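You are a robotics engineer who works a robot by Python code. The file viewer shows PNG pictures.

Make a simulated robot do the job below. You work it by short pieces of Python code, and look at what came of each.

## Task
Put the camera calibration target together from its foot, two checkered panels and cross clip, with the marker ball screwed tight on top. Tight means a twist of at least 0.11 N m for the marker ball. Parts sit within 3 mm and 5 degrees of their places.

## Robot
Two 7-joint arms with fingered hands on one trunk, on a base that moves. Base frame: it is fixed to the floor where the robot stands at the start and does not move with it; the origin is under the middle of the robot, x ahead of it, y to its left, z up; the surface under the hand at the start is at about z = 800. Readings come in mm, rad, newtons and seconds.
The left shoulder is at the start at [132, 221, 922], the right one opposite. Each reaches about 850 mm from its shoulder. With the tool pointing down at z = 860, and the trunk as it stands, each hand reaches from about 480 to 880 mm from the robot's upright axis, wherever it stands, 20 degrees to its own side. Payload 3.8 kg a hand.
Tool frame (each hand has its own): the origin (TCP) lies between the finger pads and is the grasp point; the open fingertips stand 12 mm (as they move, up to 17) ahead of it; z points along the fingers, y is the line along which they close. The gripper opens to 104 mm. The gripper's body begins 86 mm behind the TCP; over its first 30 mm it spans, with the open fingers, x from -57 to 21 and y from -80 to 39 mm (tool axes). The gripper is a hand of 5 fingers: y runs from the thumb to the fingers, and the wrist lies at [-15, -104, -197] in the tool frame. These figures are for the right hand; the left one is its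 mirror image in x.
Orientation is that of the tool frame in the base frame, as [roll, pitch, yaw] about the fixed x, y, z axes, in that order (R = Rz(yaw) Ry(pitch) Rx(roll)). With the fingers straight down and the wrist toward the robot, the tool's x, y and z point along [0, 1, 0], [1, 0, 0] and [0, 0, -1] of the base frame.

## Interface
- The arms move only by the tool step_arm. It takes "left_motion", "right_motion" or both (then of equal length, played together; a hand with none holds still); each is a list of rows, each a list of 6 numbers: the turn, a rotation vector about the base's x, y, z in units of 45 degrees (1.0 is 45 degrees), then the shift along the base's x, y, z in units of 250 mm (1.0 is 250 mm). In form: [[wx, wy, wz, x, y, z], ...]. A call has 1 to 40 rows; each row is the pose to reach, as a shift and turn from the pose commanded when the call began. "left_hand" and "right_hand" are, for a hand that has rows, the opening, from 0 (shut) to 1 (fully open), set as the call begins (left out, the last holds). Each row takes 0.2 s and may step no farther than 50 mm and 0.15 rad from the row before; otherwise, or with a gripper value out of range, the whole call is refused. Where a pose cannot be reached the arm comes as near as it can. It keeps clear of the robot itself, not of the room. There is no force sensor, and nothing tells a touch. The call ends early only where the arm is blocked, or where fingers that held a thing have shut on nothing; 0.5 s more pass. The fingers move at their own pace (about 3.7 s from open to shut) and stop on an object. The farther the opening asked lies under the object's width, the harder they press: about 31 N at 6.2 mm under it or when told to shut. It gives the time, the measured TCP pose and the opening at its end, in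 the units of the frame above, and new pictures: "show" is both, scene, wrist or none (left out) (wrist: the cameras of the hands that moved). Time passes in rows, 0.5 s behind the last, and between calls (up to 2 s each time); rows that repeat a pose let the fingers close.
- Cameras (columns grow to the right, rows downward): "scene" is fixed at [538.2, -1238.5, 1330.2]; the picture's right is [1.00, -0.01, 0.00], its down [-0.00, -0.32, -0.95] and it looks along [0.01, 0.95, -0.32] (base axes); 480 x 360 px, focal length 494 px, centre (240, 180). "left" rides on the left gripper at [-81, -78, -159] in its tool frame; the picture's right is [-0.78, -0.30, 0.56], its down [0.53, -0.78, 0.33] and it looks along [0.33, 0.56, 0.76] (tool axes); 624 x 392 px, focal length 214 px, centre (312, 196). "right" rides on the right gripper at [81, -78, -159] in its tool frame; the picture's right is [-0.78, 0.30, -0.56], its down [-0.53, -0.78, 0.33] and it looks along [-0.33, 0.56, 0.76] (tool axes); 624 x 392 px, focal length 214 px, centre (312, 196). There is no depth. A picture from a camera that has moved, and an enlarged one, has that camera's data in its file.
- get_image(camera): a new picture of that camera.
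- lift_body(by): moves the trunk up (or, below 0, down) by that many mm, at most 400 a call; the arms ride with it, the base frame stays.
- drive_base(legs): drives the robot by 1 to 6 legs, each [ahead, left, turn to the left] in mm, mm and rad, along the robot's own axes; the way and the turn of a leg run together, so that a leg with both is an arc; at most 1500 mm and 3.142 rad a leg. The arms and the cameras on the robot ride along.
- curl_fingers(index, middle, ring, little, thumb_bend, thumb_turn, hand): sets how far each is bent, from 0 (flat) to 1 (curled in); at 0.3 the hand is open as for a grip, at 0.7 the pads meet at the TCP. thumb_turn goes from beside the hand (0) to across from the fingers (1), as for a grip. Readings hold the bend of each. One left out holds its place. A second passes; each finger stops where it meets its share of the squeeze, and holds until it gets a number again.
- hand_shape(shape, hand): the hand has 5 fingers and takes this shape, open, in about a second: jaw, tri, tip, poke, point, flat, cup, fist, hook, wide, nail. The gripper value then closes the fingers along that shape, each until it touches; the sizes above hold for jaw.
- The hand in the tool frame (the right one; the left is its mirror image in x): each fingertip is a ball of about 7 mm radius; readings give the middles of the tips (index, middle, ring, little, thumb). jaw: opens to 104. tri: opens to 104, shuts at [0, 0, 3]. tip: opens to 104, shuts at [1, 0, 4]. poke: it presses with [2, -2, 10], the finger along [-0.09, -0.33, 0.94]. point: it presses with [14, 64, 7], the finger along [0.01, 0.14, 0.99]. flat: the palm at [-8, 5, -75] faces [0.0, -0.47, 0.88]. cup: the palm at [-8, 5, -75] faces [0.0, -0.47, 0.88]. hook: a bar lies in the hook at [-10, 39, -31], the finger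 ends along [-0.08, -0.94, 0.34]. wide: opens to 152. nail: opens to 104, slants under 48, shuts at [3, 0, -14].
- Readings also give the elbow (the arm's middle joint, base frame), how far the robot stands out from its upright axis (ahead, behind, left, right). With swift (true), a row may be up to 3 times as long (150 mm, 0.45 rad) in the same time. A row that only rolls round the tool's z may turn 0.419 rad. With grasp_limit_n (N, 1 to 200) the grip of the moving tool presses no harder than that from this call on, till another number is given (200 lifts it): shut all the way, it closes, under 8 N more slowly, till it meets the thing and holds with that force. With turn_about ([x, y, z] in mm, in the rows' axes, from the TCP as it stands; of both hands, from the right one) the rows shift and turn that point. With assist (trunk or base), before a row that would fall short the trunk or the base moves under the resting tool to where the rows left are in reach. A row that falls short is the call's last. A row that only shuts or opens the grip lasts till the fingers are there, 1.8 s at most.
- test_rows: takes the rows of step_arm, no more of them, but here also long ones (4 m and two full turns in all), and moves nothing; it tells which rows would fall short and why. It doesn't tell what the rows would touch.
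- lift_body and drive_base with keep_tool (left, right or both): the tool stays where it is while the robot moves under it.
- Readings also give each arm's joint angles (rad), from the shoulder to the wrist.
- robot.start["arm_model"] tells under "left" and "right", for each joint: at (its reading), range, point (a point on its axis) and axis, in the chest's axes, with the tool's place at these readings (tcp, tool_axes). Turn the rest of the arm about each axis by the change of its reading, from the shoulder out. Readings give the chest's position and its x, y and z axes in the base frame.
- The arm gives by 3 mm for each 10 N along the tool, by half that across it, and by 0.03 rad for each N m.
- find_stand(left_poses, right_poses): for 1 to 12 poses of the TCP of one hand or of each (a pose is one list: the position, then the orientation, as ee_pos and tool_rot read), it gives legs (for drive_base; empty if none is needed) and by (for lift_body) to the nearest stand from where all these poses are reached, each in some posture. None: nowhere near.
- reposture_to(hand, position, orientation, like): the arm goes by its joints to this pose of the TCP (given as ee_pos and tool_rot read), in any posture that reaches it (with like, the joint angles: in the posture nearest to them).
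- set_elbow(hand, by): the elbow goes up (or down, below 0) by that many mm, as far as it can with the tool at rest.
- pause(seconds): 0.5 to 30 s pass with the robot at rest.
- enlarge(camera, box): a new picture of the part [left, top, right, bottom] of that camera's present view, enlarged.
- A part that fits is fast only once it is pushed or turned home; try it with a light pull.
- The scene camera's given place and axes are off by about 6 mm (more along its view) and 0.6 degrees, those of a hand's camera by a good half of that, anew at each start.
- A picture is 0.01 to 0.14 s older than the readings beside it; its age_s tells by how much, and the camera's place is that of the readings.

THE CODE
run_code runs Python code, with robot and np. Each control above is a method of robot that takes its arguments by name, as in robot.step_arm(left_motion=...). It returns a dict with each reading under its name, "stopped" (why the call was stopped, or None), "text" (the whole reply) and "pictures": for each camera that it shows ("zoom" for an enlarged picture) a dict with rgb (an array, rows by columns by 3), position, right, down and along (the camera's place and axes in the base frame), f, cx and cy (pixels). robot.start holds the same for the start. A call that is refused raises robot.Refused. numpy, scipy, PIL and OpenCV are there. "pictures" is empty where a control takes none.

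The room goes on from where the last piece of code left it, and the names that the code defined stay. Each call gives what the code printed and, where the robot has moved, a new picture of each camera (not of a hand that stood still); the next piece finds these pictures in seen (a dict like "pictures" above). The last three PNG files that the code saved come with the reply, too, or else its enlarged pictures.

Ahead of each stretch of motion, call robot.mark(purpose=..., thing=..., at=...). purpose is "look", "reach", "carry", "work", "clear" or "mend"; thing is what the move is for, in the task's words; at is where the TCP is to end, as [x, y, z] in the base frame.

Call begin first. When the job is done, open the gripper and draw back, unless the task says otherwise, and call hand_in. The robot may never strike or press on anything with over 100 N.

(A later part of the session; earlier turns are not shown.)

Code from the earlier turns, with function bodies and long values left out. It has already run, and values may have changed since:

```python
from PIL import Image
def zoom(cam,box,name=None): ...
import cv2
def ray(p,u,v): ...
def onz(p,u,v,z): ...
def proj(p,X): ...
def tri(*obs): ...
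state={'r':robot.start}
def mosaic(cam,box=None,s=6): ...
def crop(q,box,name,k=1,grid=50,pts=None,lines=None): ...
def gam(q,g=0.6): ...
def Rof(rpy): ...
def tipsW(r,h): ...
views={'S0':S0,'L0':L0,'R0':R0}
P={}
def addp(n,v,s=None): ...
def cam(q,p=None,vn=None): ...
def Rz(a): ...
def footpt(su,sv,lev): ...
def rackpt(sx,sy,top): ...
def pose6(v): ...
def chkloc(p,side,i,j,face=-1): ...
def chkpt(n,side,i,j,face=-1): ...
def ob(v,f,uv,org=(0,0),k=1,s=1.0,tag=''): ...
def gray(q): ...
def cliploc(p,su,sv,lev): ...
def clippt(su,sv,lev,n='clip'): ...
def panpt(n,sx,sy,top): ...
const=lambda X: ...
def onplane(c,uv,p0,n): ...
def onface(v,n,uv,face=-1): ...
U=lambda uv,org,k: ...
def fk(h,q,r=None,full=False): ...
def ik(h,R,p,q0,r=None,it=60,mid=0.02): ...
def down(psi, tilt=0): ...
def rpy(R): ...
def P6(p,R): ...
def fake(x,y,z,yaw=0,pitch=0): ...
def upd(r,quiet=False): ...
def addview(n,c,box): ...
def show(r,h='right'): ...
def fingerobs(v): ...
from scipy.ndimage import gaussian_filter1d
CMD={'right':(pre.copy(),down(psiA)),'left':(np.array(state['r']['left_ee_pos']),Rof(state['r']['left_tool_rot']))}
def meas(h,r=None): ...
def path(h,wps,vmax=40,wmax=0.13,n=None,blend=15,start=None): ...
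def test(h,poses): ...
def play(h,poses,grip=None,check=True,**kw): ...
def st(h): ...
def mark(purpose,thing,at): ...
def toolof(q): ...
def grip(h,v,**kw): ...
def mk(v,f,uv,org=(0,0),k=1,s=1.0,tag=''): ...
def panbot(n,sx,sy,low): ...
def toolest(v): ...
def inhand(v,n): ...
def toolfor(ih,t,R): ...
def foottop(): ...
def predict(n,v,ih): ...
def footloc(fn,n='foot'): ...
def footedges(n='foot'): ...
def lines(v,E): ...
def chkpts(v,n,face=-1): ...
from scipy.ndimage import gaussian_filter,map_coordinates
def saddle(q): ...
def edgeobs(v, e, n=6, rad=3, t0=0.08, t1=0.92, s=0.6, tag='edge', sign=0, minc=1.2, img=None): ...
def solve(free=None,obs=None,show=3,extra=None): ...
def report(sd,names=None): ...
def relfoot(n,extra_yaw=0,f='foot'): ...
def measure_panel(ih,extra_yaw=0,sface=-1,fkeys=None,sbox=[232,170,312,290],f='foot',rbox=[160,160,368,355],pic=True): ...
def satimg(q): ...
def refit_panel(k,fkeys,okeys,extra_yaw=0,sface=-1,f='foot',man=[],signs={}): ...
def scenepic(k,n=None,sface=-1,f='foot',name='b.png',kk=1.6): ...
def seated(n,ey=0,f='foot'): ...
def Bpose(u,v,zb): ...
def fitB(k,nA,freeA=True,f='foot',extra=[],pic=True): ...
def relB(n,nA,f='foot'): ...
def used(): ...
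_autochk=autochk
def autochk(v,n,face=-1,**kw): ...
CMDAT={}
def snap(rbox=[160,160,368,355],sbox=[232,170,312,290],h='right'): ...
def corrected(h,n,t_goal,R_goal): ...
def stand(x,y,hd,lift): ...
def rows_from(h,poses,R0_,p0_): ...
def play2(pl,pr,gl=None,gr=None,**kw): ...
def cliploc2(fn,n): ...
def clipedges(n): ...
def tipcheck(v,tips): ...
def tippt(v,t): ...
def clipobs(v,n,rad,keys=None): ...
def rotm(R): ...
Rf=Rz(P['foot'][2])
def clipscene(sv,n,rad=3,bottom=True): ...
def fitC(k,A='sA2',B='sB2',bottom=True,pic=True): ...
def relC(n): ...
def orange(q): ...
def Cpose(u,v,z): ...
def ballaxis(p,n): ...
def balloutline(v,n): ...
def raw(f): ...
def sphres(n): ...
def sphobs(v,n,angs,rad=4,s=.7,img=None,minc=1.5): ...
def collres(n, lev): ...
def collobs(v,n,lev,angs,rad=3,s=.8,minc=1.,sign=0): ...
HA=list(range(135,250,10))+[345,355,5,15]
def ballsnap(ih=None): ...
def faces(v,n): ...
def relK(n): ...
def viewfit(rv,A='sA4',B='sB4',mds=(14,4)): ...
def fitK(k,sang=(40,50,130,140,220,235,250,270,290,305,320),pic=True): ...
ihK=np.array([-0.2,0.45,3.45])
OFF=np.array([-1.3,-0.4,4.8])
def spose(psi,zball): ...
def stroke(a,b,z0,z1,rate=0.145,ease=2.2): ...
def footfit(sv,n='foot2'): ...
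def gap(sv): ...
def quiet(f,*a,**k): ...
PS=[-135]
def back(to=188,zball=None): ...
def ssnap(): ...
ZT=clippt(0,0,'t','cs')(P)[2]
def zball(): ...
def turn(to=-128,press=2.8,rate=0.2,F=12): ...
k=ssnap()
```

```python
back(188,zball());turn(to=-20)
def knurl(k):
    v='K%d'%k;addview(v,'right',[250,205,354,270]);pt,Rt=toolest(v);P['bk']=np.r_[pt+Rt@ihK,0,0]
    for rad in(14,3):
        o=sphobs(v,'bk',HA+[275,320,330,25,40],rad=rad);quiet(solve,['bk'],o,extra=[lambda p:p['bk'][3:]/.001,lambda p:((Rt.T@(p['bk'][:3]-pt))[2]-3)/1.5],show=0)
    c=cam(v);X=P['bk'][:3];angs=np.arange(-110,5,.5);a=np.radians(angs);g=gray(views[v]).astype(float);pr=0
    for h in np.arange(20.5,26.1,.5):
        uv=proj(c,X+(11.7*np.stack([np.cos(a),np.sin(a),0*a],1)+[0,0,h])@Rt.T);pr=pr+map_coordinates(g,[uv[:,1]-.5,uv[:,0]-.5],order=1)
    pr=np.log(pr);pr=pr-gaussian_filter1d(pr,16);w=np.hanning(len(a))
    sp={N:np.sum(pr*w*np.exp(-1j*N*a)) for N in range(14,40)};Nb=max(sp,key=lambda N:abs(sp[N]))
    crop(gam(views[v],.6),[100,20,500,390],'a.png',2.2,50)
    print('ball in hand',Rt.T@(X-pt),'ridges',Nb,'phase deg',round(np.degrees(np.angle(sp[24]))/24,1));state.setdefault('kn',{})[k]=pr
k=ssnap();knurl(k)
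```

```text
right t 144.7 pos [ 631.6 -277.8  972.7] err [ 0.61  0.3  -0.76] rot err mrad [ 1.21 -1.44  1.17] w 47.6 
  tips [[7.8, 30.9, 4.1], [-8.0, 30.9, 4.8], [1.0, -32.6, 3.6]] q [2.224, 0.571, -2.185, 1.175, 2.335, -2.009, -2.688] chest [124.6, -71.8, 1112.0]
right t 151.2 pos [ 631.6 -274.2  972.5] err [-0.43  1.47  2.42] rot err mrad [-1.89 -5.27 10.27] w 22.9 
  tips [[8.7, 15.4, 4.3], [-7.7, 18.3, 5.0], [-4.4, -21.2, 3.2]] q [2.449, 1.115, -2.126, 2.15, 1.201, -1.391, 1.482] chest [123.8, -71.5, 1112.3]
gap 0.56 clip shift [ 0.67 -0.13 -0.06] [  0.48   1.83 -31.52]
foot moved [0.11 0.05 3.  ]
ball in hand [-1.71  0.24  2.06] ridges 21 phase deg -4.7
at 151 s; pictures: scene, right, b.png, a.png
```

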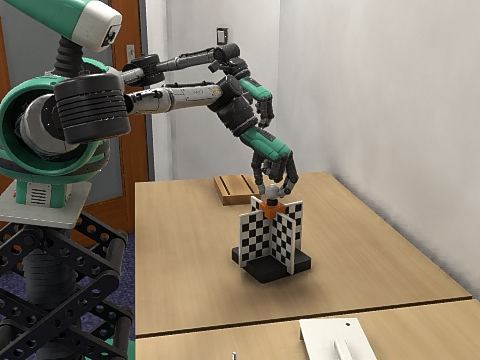

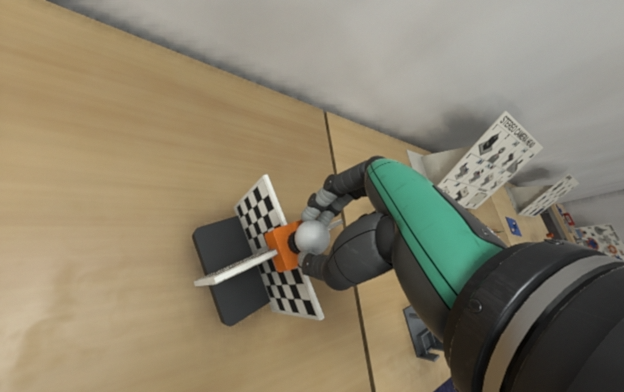

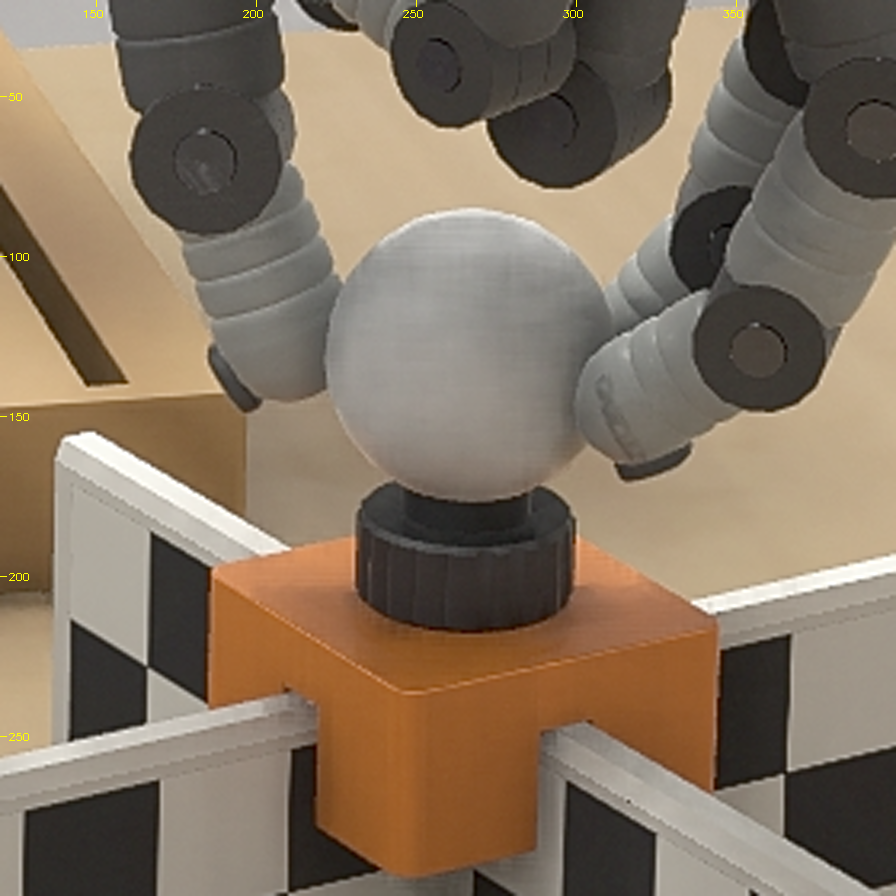

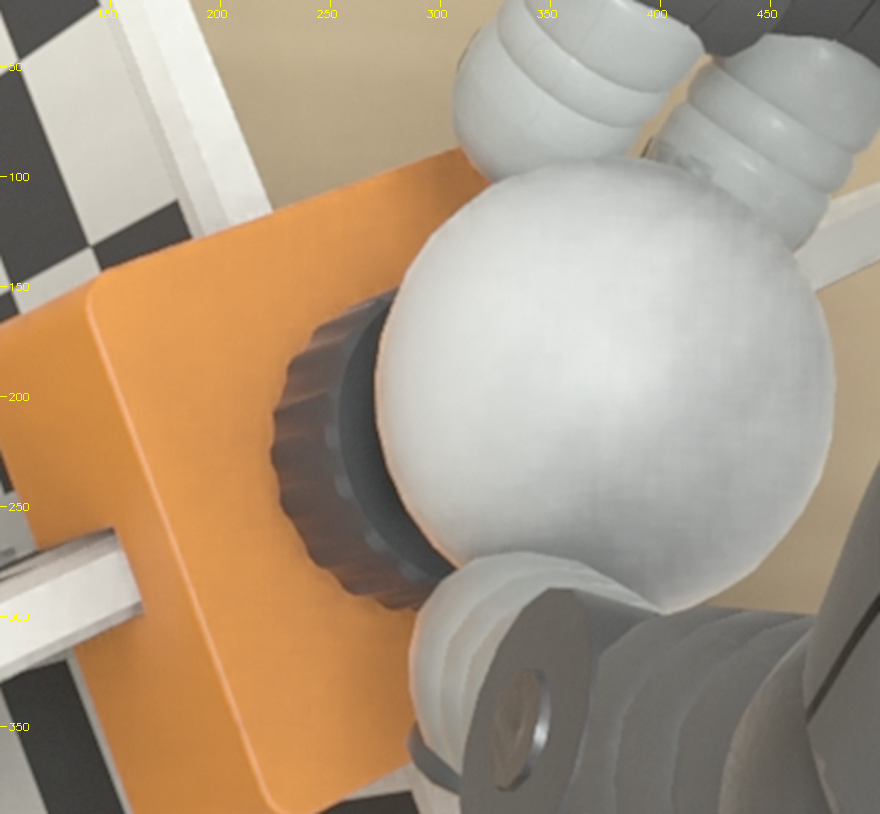

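```python
def more(to,press=2.8,n=3):
    a=PS[0];z=CMD['right'][0][2]-OFF[2]
    poses=[spose(a+(to-a)*x,z) for x in np.linspace(0,1,n+1)[1:]]
    mark('work','marker ball',poses[-1][0]);play('right',poses);PS[0]=to
def ridgepic(ks,name='c.png'):
    ims=[]
    for kk in ks:
        im=views['S%d'%kk]['rgb'][165:225,220:310].astype(float);im=np.clip((im-10)*3,0,255).astype(np.uint8)
        ims.append(cv2.resize(im,None,fx=8,fy=5,interpolation=cv2.INTER_CUBIC))
    Image.fromarray(np.vstack(ims)).save(name)
k0=k
more(-29);k=ssnap();knurl(k);ridgepic([k0,k])
```

```text
right t 152.3 pos [ 633.6 -273.5  971.5] err [1.41 2.31 1.42] rot err mrad [-1.93 -7.61  0.34] w 21.6 
  tips [[8.5, 12.8, 3.2], [-8.6, 19.3, 3.9], [7.3, -17.2, 2.6]] q [2.45, 1.045, -2.138, 2.126, 1.218, -1.473, 1.656] chest [124.8, -73.2, 1113.2]
gap 0.27 clip shift [-1.52 -0.13  0.01] [ 15.    12.91 -16.69]
foot moved [0.11 0.05 3.47]
ball in hand [ 1.41 -2.47  0.69] ridges 17 phase deg -1.8
at 152 s; pictures: scene, right, b.png, a.png, c.png
```

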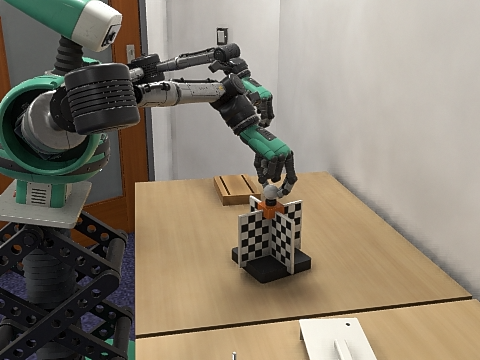

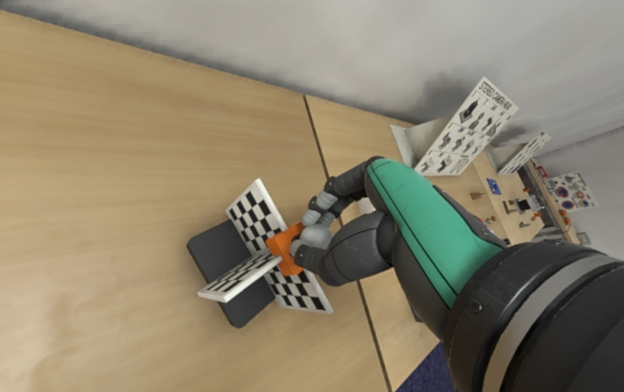

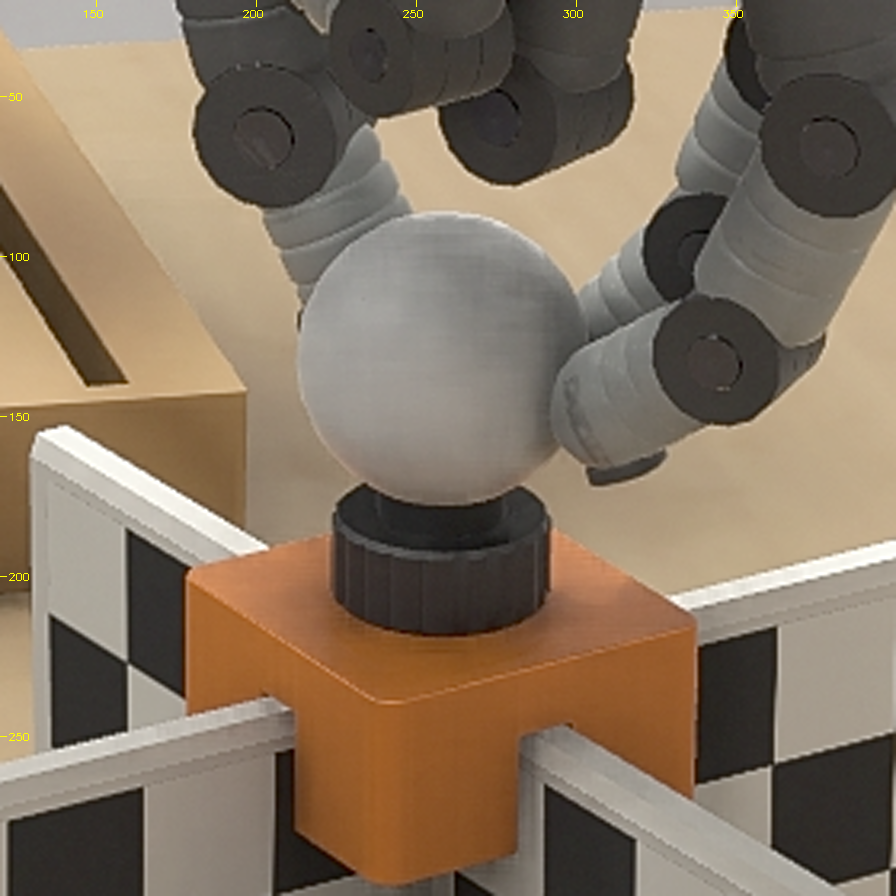

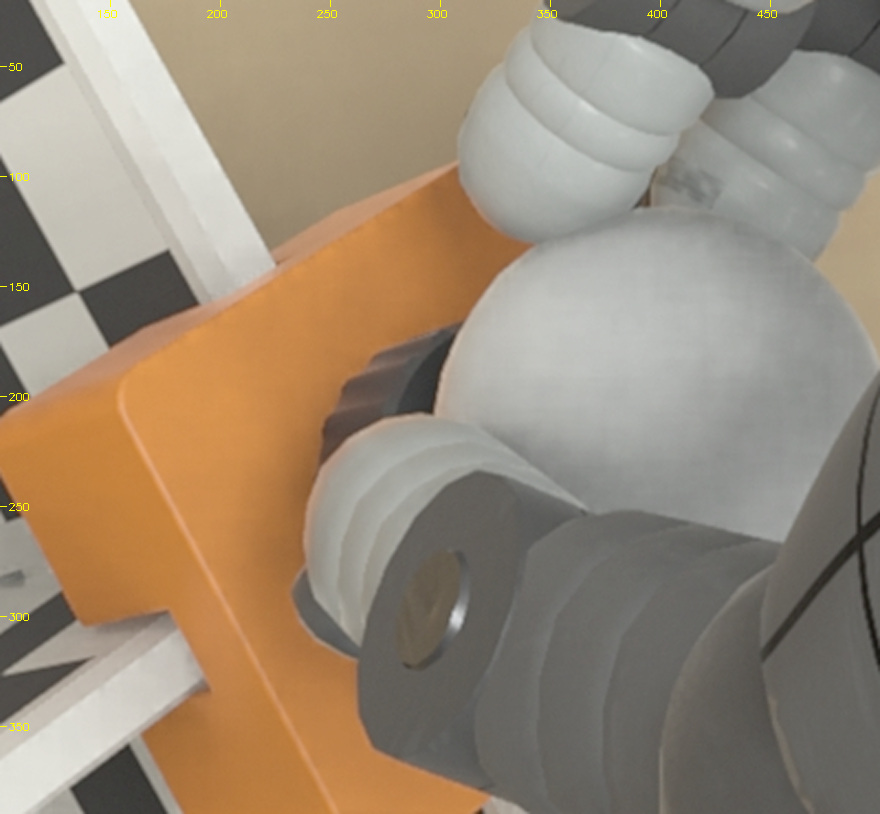

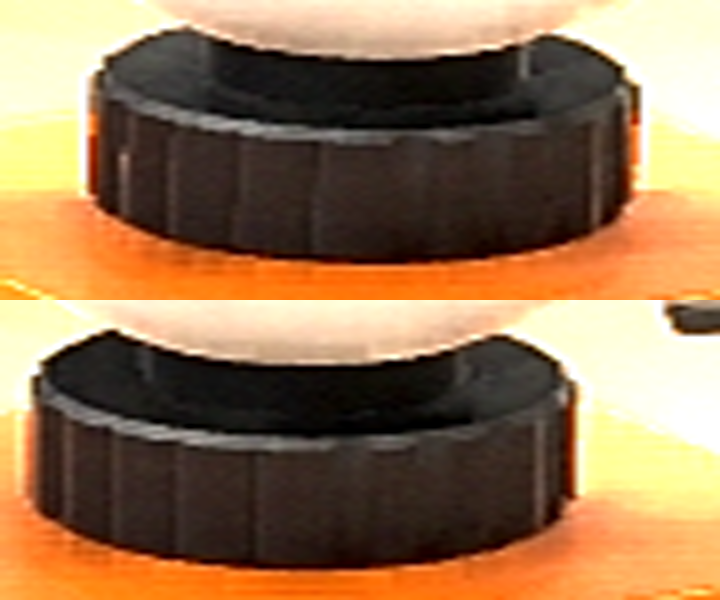

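```python
state['gap']=0.4
z=zball()
poses=[CMD['right'],spose(-29,z-1.5),spose(-29,z),spose(-22,z),spose(-10,z),spose(2,z),spose(10,z)]
mark('reach','marker ball',poses[-1][0])
r=play('right',poses,grip=0.44);PS[0]=10
def checkall(k):
    sv='S%d'%k;quiet(footfit,sv);print('foot moved',(P['foot2']-P['foot'])*[1,1,1000])
    rv='R%d'%k;quiet(viewfit,rv)
    for it in range(2):
        os_=_autochk(sv,'sA4',-1,win=4,maxd=7,sides=(-1,))+_autochk(sv,'sB4',1,win=4,maxd=7,sides=(-1,))
        ol=[]
        for a in('sA4','sB4'):
            fc,sd_,x=faces(rv,a)
            if abs(x[0])>30: ol+=_autochk(rv,a,fc,maxd=5,sides=(-1,1) if abs(x[1])<25 else (sd_,))
        quiet(solve,['sA4','sB4','v_'+rv],os_+ol)
    print(len(os_),len(ol));relB('sB4','sA4')
    g,d=quiet(gap,sv);print('gap',round(g,2));relC('cg')
    pt,Rt=toolest(rv);pc_,Rc_=CMDAT['h%d'%k];print('hand - cmd',Rt.T@(pt-pc_),'rot',rotm(Rt@Rc_.T))
k=ballsnap();checkall(k);scenepic(k,name='c.png',kk=1.4);n=quiet(fitK,k);relK(n)
```

```text
right t 155.1 pos [ 631.5 -275.   972.1] err [ 0.12  0.41 -0.71] rot err mrad [-1.87 -0.93 -1.33] w 45.8 
  tips [[9.3, 30.2, 4.2], [-8.0, 30.1, 4.1], [-0.4, -31.2, 2.7]] q [2.466, 1.285, -2.129, 2.143, 1.323, -1.117, 0.852] chest [124.6, -73.4, 1113.3]
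foot moved [ 0.04 -0.05  0.6 ]
29 27
A (u,v,z): top [ -0.33   0.05 108.16] slot floor [-0.31  0.08 48.16] bottom [ -0.29   0.11 -11.84] rot [ 0.49 -0.33 -0.91]
B (u,v,z): bottom [-65.64  -0.05 -11.82] [ -0.64  -0.   -11.83] [ 64.36   0.04 -11.84] top [ -0.62   0.06 108.17] rot [-0.54  0.18  0.72]
gap 0.48
clip bottom centre (u,v,z) [-0.47 -0.19 94.47] rot [ 0.16 -0.38 -5.1 ]
hand - cmd [-0.8  -0.76  0.93] rot [-2.39 -2.58 -5.93]
ball centre - stud [ 0.78 -0.15 19.73] collar bottom - stud top [ 0.92 -0.28 -7.98] lean mrad [-4.67 -5.36]
at 155 s; pictures: scene, right, c.png, a.png, b.png
```

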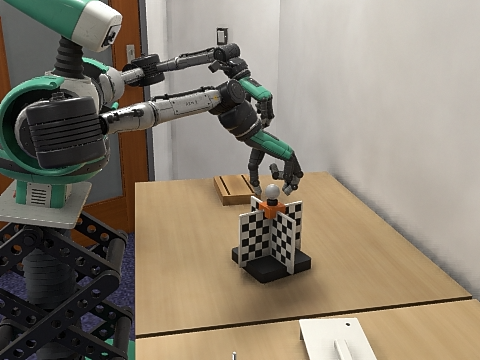

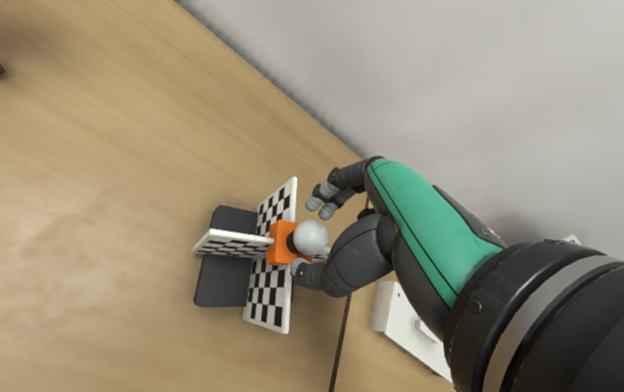

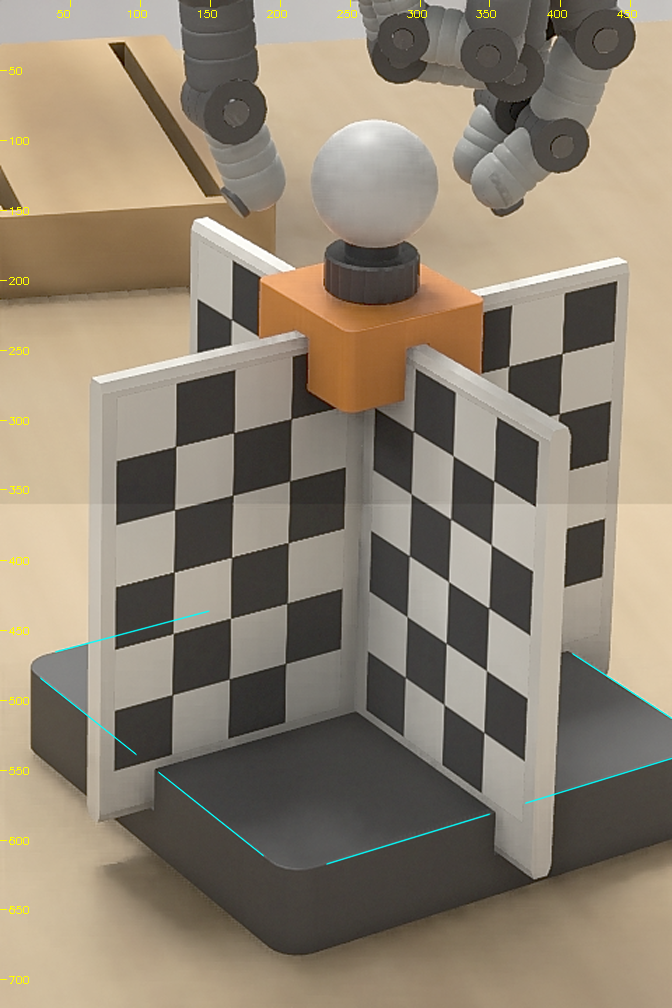

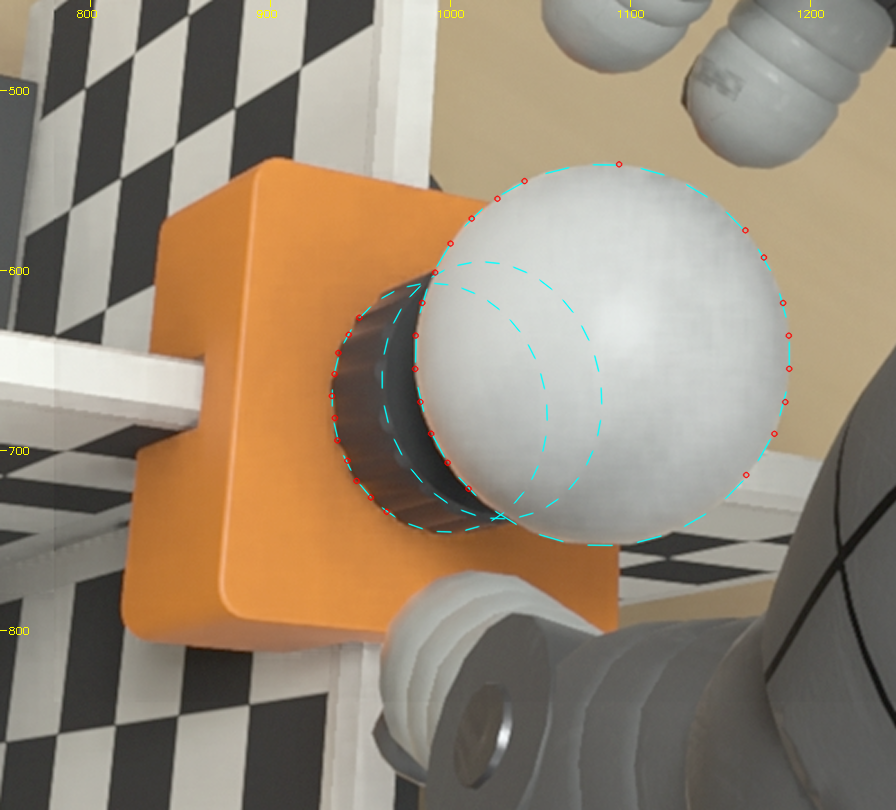

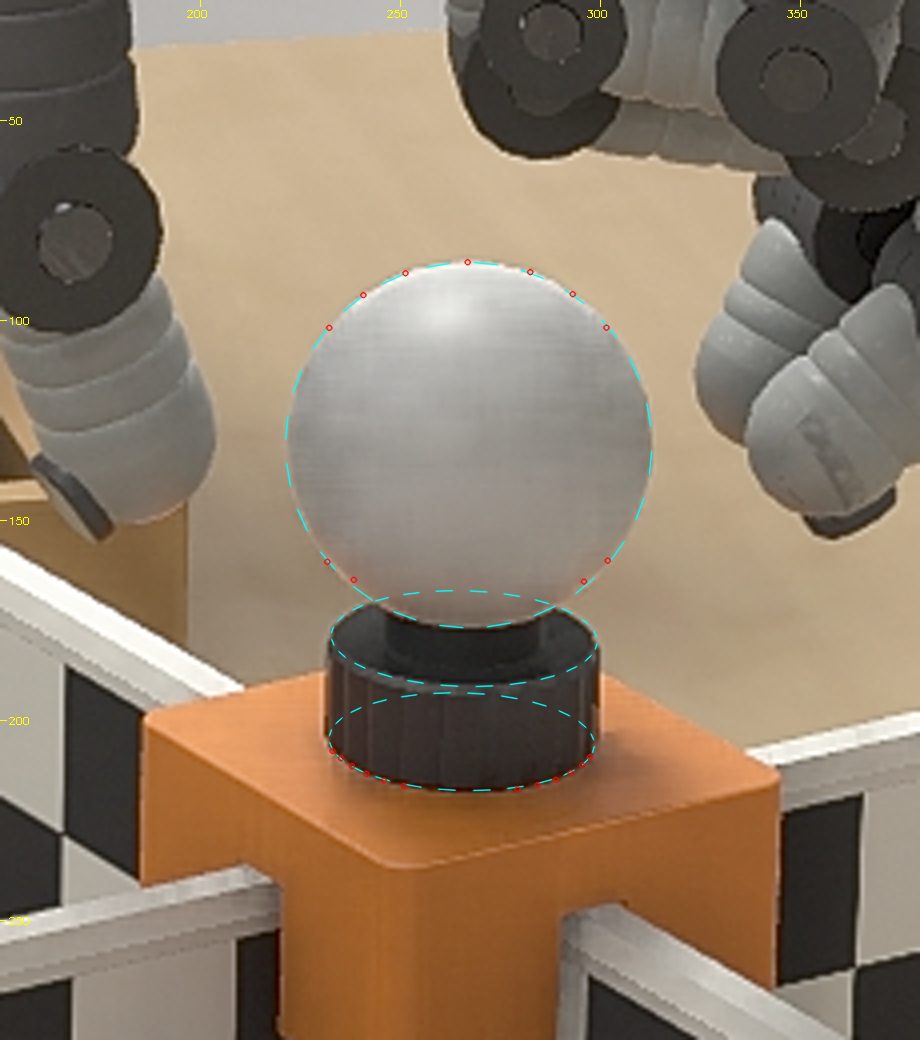

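```python
for kk in(34,35):
    pt,Rt=toolest('R%d'%kk);print(kk,rotm(Rt@CMDAT['h%d'%kk][1].T))
kfree=k
axis=P[n][:2].copy();z=P[n][2]
poses=[spose(10,z)]*4+[spose(10,z-.8),spose(8,z-1.5),spose(5,z-1.5),spose(3,z-1.5)]
mark('work','marker ball',poses[-1][0])
r=play('right',poses,grip=0,grasp_limit_n=18);PS[0]=3
k=ballsnap();checkall(k);ridgepic([kfree,k]);knurl(k)
crop(gam(views['S%d'%k],.7),[120,20,400,300],'b.png',3.2,50)
```

```text
34 [ 0.51 -5.71 10.22]
35 [0.75 5.99 4.82]
right t 158.0 pos [ 631.7 -274.2  972.3] err [0.27 1.66 0.88] rot err mrad [ 1.25 -4.53  2.84] w 21.5 
  tips [[10.1, 17.0, 4.3], [-7.7, 19.7, 3.9], [-1.7, -21.9, 2.7]] q [2.457, 1.26, -2.124, 2.161, 1.262, -1.175, 1.012] chest [124.3, -73.0, 1113.4]
foot moved [ 0.05 -0.07  0.51]
29 26
A (u,v,z): top [  0.45   0.19 107.83] slot floor [ 0.34  0.19 47.83] bottom [  0.23   0.19 -12.17] rot [-0.01  1.85 -6.73]
B (u,v,z): bottom [-65.02   0.68 -12.19] [ -0.02   0.35 -12.18] [ 64.98   0.01 -12.17] top [ -0.04   0.   107.82] rot [ 2.88 -0.16 -5.17]
gap 0.48
clip bottom centre (u,v,z) [-0.09 -0.44 94.47] rot [  0.59   0.97 -27.08]
hand - cmd [ 0.45 -0.87  0.67] rot [-2.31 -7.05  1.29]
ball in hand [-0.98  1.01  2.7 ] ridges 17 phase deg -2.1
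at 158 s; pictures: scene, right, c.png, a.png, b.png
```

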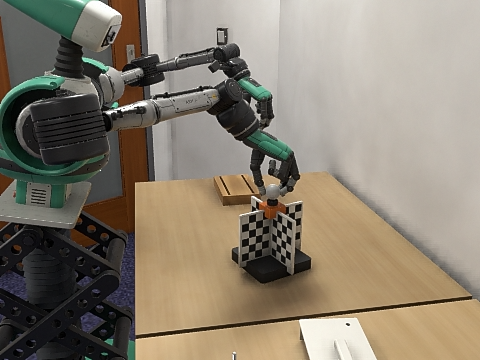

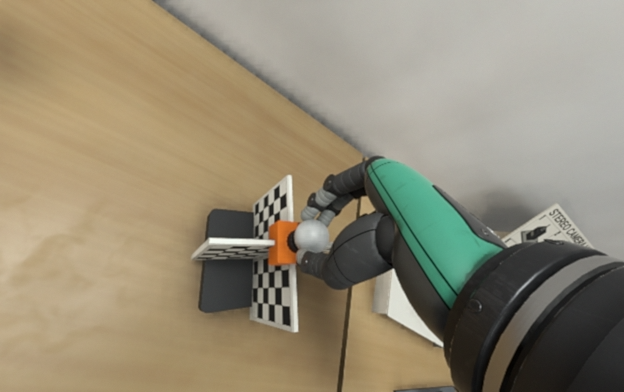

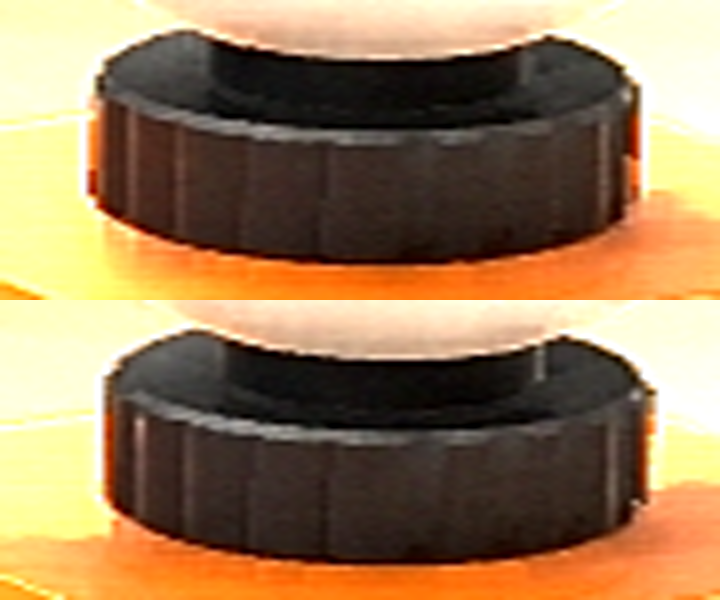

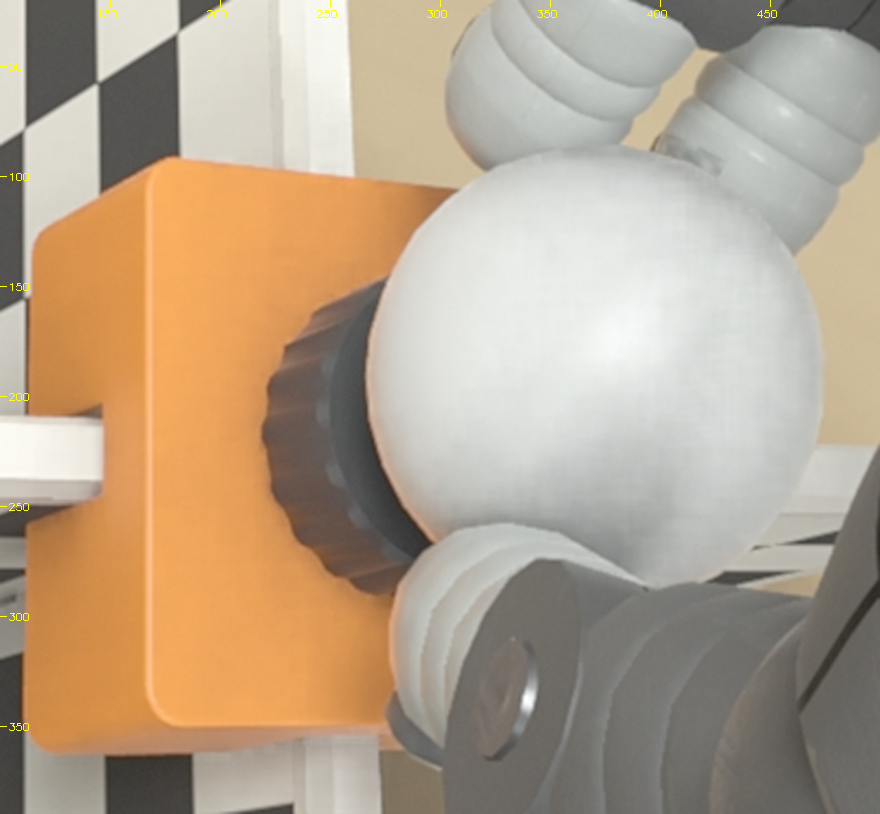

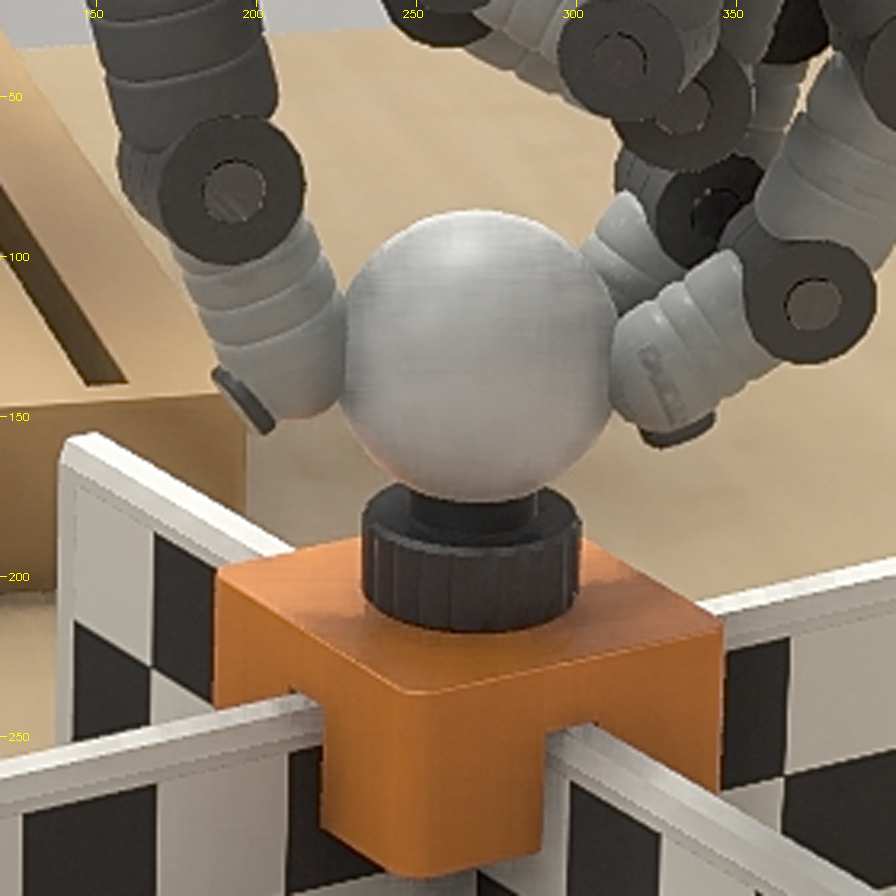

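```python
k1=k
more(-3);k=ballsnap();checkall(k);ridgepic([kfree,k1,k]);knurl(k)
crop(gam(views['S%d'%k],.7),[120,20,400,300],'b.png',3.2,50)
def ridgephase(kk,N=20):
    sv='S%d'%kk;quiet(gap,sv);c=cam(sv);X=P['bg'][:3];d=c['position']-X;a=np.arctan2(d[1],d[0])+np.radians(np.arange(-65,25,.5));g=gray(views[sv]).astype(float);pr=0
    for h in np.arange(20.5,26.1,.5):
        uv=proj(c,X+11.8*np.stack([np.cos(a),np.sin(a),0*a],1)-[0,0,h]);pr=pr+map_coordinates(g,[uv[:,1]-.5,uv[:,0]-.5],order=1)
    pr=gaussian_filter1d(np.log(pr),2,order=1);pr-=gaussian_filter1d(pr,20);w=np.hanning(len(a))**.5
    sp={M:np.sum(pr*w*np.exp(-1j*M*(a-a[90]))) for M in range(14,30)}
    ph=-np.degrees(np.angle(sp[N]))/N;cy=np.degrees(P['cg'][5]-P['cs'][5])
    print(kk,'N',max(sp,key=lambda M:abs(sp[M])),'ball deg',round(ph,2),'clip deg',round(cy,2),'rel',round(ph-cy,2))
for kk in(k0,k0+1,kfree,k1,k): state['gap']=.45;ridgephase(kk)
```

```text
right t 159.1 pos [ 631.9 -273.9  972.4] err [0.33 2.   0.98] rot err mrad [ 1.97 -0.69  8.56] w 20.8 
  tips [[10.2, 16.0, 4.9], [-7.7, 19.7, 3.9], [-2.4, -21.3, 2.6]] q [2.45, 1.229, -2.115, 2.162, 1.237, -1.229, 1.133] chest [124.0, -73.1, 1111.9]
foot moved [ 0.06 -0.09  0.49]
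29 24
A (u,v,z): top [  0.07  -0.17 108.  ] slot floor [ 0.03 -0.12 48.  ] bottom [ -0.02  -0.06 -12.  ] rot [ 0.85  0.78 -5.2 ]
B (u,v,z): bottom [-65.24   0.34 -11.98] [ -0.24   0.03 -11.89] [ 64.76  -0.29 -11.8 ] top [ -0.4   -0.54 108.11] rot [ 4.69 -1.36 -4.91]
gap 0.49
clip bottom centre (u,v,z) [-0.16 -0.43 94.44] rot [  0.69   0.26 -28.73]
hand - cmd [ 0.32 -1.06  0.14] rot [ 0.06 -2.58  8.89]
ball in hand [-1.43  0.98  2.78] ridges 26 phase deg 3.6
40 N 20 ball deg -8.31 clip deg -1.81 rel -6.51
41 N 20 ball deg -6.78 clip deg -0.96 rel -5.82
42 N 20 ball deg -6.77 clip deg -0.58 rel -6.2
43 N 19 ball deg -8.04 clip deg -1.84 rel -6.2
44 N 20 ball deg -7.79 clip deg -1.93 rel -5.86
at 159 s; pictures: scene, right, c.png, a.png, b.png
```

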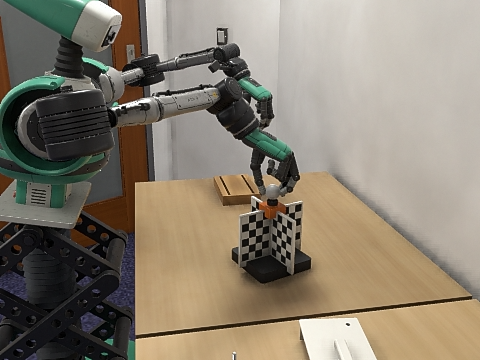

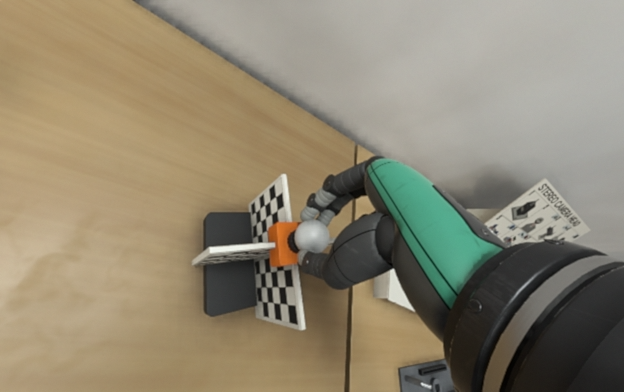

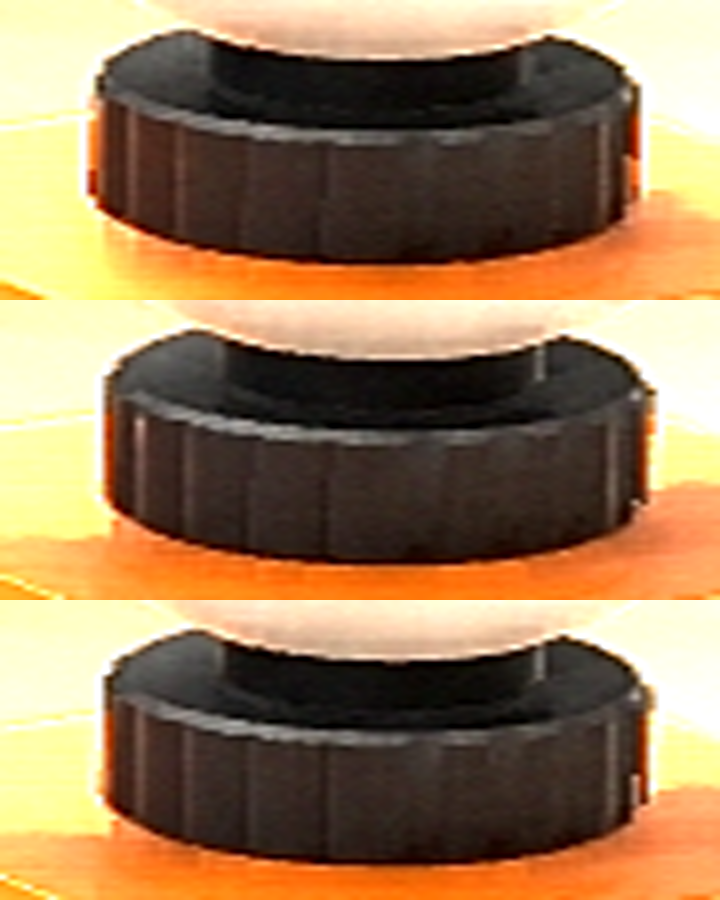

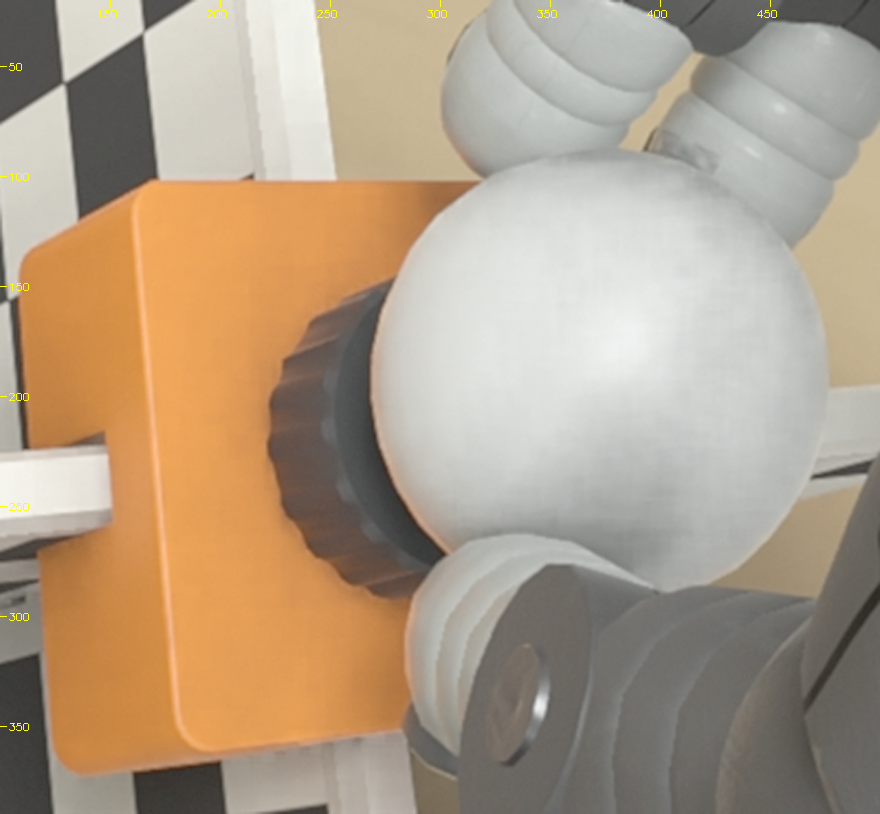

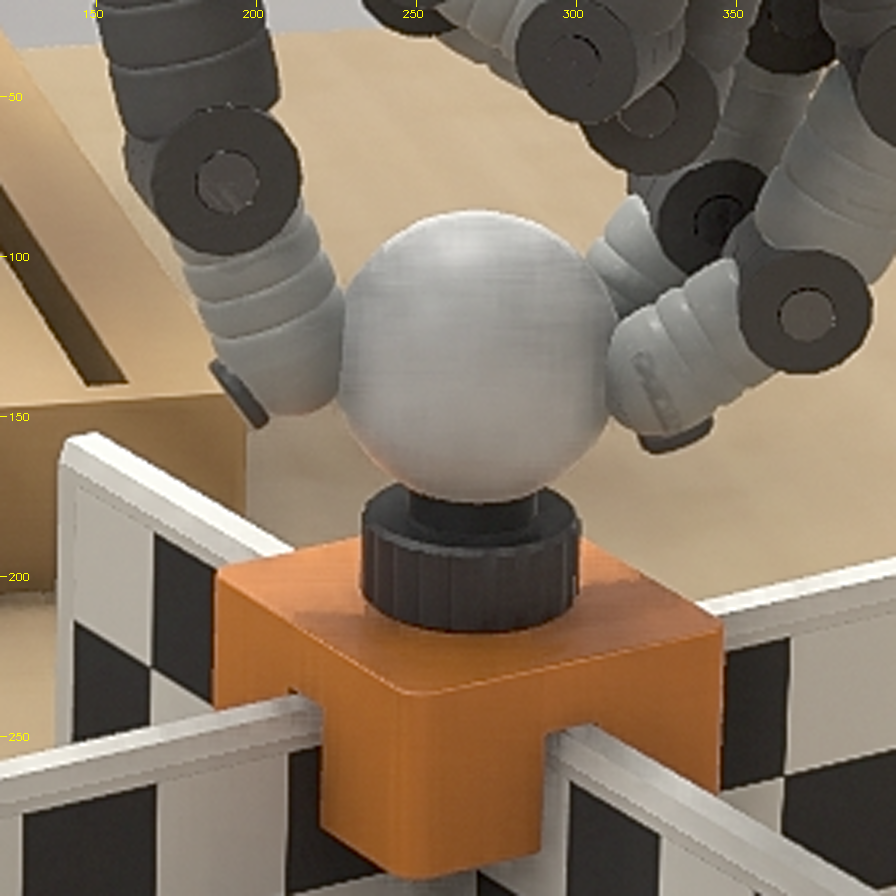

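```python
k2=k
more(-9);k=ballsnap();checkall(k);knurl(k);state['gap']=.45;ridgephase(k)
crop(gam(views['S%d'%k],.7),[120,20,400,300],'b.png',3.2,50)
```

```text
right t 160.2 pos [ 632.1 -273.7  972.3] err [0.4  2.26 0.88] rot err mrad [ 1.59 -2.86 13.28] w 21.6 
  tips [[9.1, 15.9, 4.0], [-9.3, 20.9, 3.6], [-2.4, -21.3, 2.6]] q [2.482, 1.189, -2.152, 2.166, 1.22, -1.272, 1.26] chest [124.2, -72.9, 1111.8]
foot moved [ 0.11 -0.19 -0.78]
29 25
A (u,v,z): top [ -0.79  -1.12 108.45] slot floor [-0.57 -0.94 48.45] bottom [ -0.35  -0.75 -11.55] rot [ 3.12 -3.68 -8.5 ]
B (u,v,z): bottom [-65.55   0.05 -11.79] [ -0.56  -0.54 -11.56] [ 64.44  -1.13 -11.33] top [ -0.99  -1.33 108.43] rot [ 6.65 -3.6  -9.06]
gap 0.41
clip bottom centre (u,v,z) [-0.32 -0.46 94.37] rot [  1.06  -1.68 -42.75]
hand - cmd [ 0.33 -1.   -0.01] rot [-0.56 -2.06 12.17]
ball in hand [-2.61  0.95  2.67] ridges 20 phase deg -5.4
45 N 19 ball deg -8.68 clip deg -2.73 rel -5.95
at 160 s; pictures: scene, right, a.png, b.png
```

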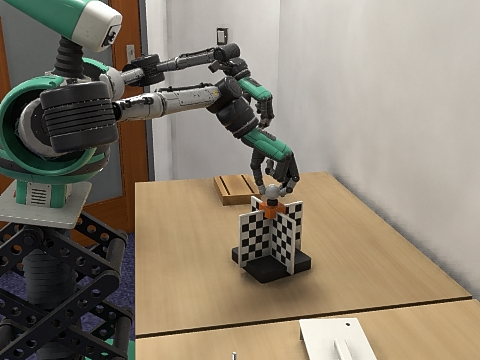

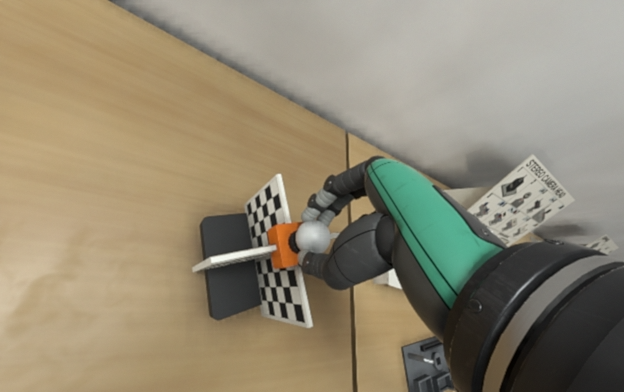

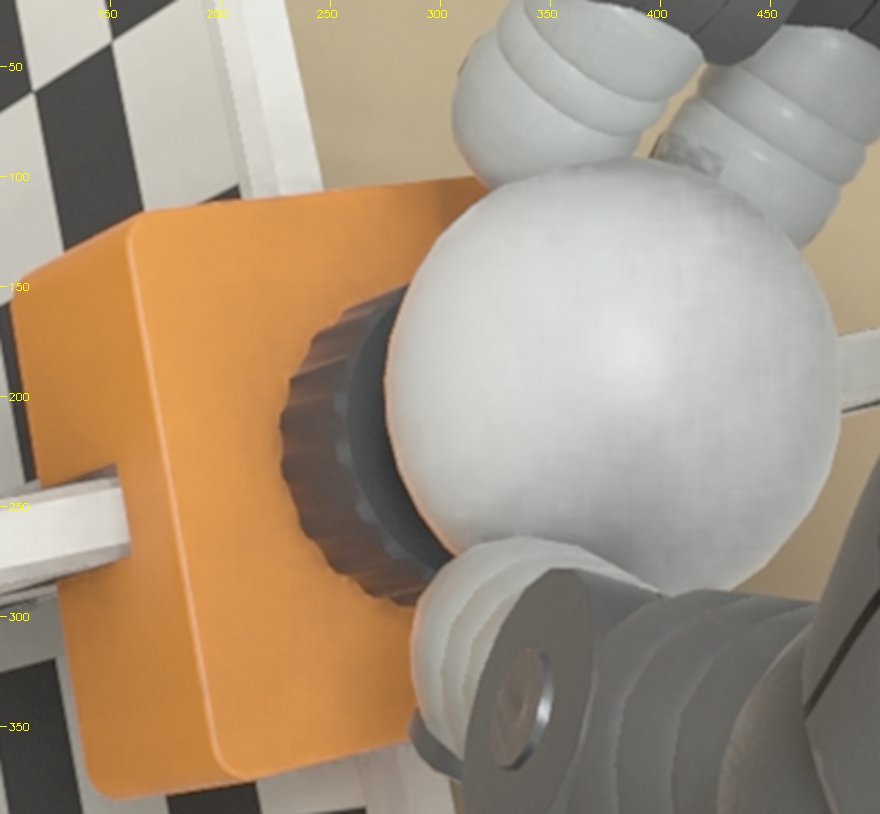

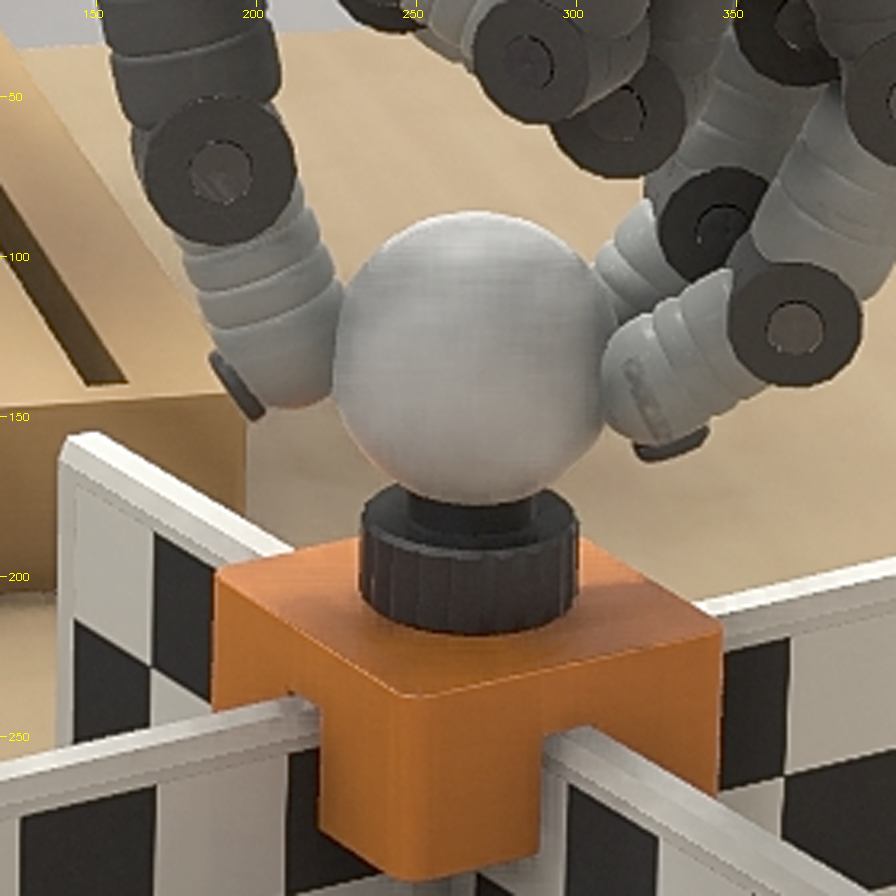

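```python
z=CMD['right'][0][2]-OFF[2]
poses=[spose(-8,z),spose(-6,z),spose(-5,z+.8),spose(-5,z+1.5)]
p,R=poses[-1]
poses+=path('right',[(p+[0,0,70],R),([570,-320,1085],down(0))],start=(p,R),n=9)
mark('clear','marker ball',poses[-1][0])
r=play2([CMD['left']]*len(poses),poses,gl=1.0,gr=1.0)
k=snap([110,130,318,325],[228,170,316,290]);checkall(k);ridgephase(k)
scenepic(k,name='b.png',kk=1.5)
crop(gam(views['R%d'%k],.75),[0,0,1248,1170],'a.png',.8,0)
```

```text
left t 163.2 pos [ 619.4  149.9 1010.5] err [-0.6 -0.1  0.5] rot err mrad [-2.67 -2.61 -2.2 ] w 102.8 
  tips [[-9.2, 54.0, 3.4], [7.8, 58.9, 3.0], [0.0, -60.1, 1.9]] q [1.936, 1.056, -1.484, 1.878, 1.593, -1.138, 0.223] chest [124.4, -73.3, 1111.8]
right t 163.2 pos [ 569.9 -320.  1085. ] err [-0.1  0.   0. ] rot err mrad [-2.   -0.59 -1.8 ] w 100.8 
  tips [[8.2, 54.4, 5.0], [-8.6, 58.0, 3.5], [0.1, -59.6, 2.4]] q [2.669, 1.429, -1.913, 2.213, 1.504, -1.532, 0.869] chest [124.4, -73.3, 1111.8]
foot moved [ 0.03 -0.08 -2.91]
29 27
A (u,v,z): top [ -1.11  -1.52 108.2 ] slot floor [-0.59 -1.49 48.2 ] bottom [ -0.07  -1.46 -11.8 ] rot [ 0.54 -8.69 -5.77]
B (u,v,z): bottom [-65.43  -0.21 -11.86] [ -0.43  -0.36 -11.83] [ 64.57  -0.5  -11.79] top [ -0.5   -1.63 108.16] rot [10.59 -0.54 -2.29]
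gap 0.51
clip bottom centre (u,v,z) [-0.49 -0.39 94.17] rot [ 2.64 -0.9   2.36]
hand - cmd [-1.31 -1.66  1.32] rot [-4.27 -0.77 -1.04]
46 N 19 ball deg -6.83 clip deg -0.15 rel -6.68
at 163 s; pictures: scene, right, left, b.png, a.png
```

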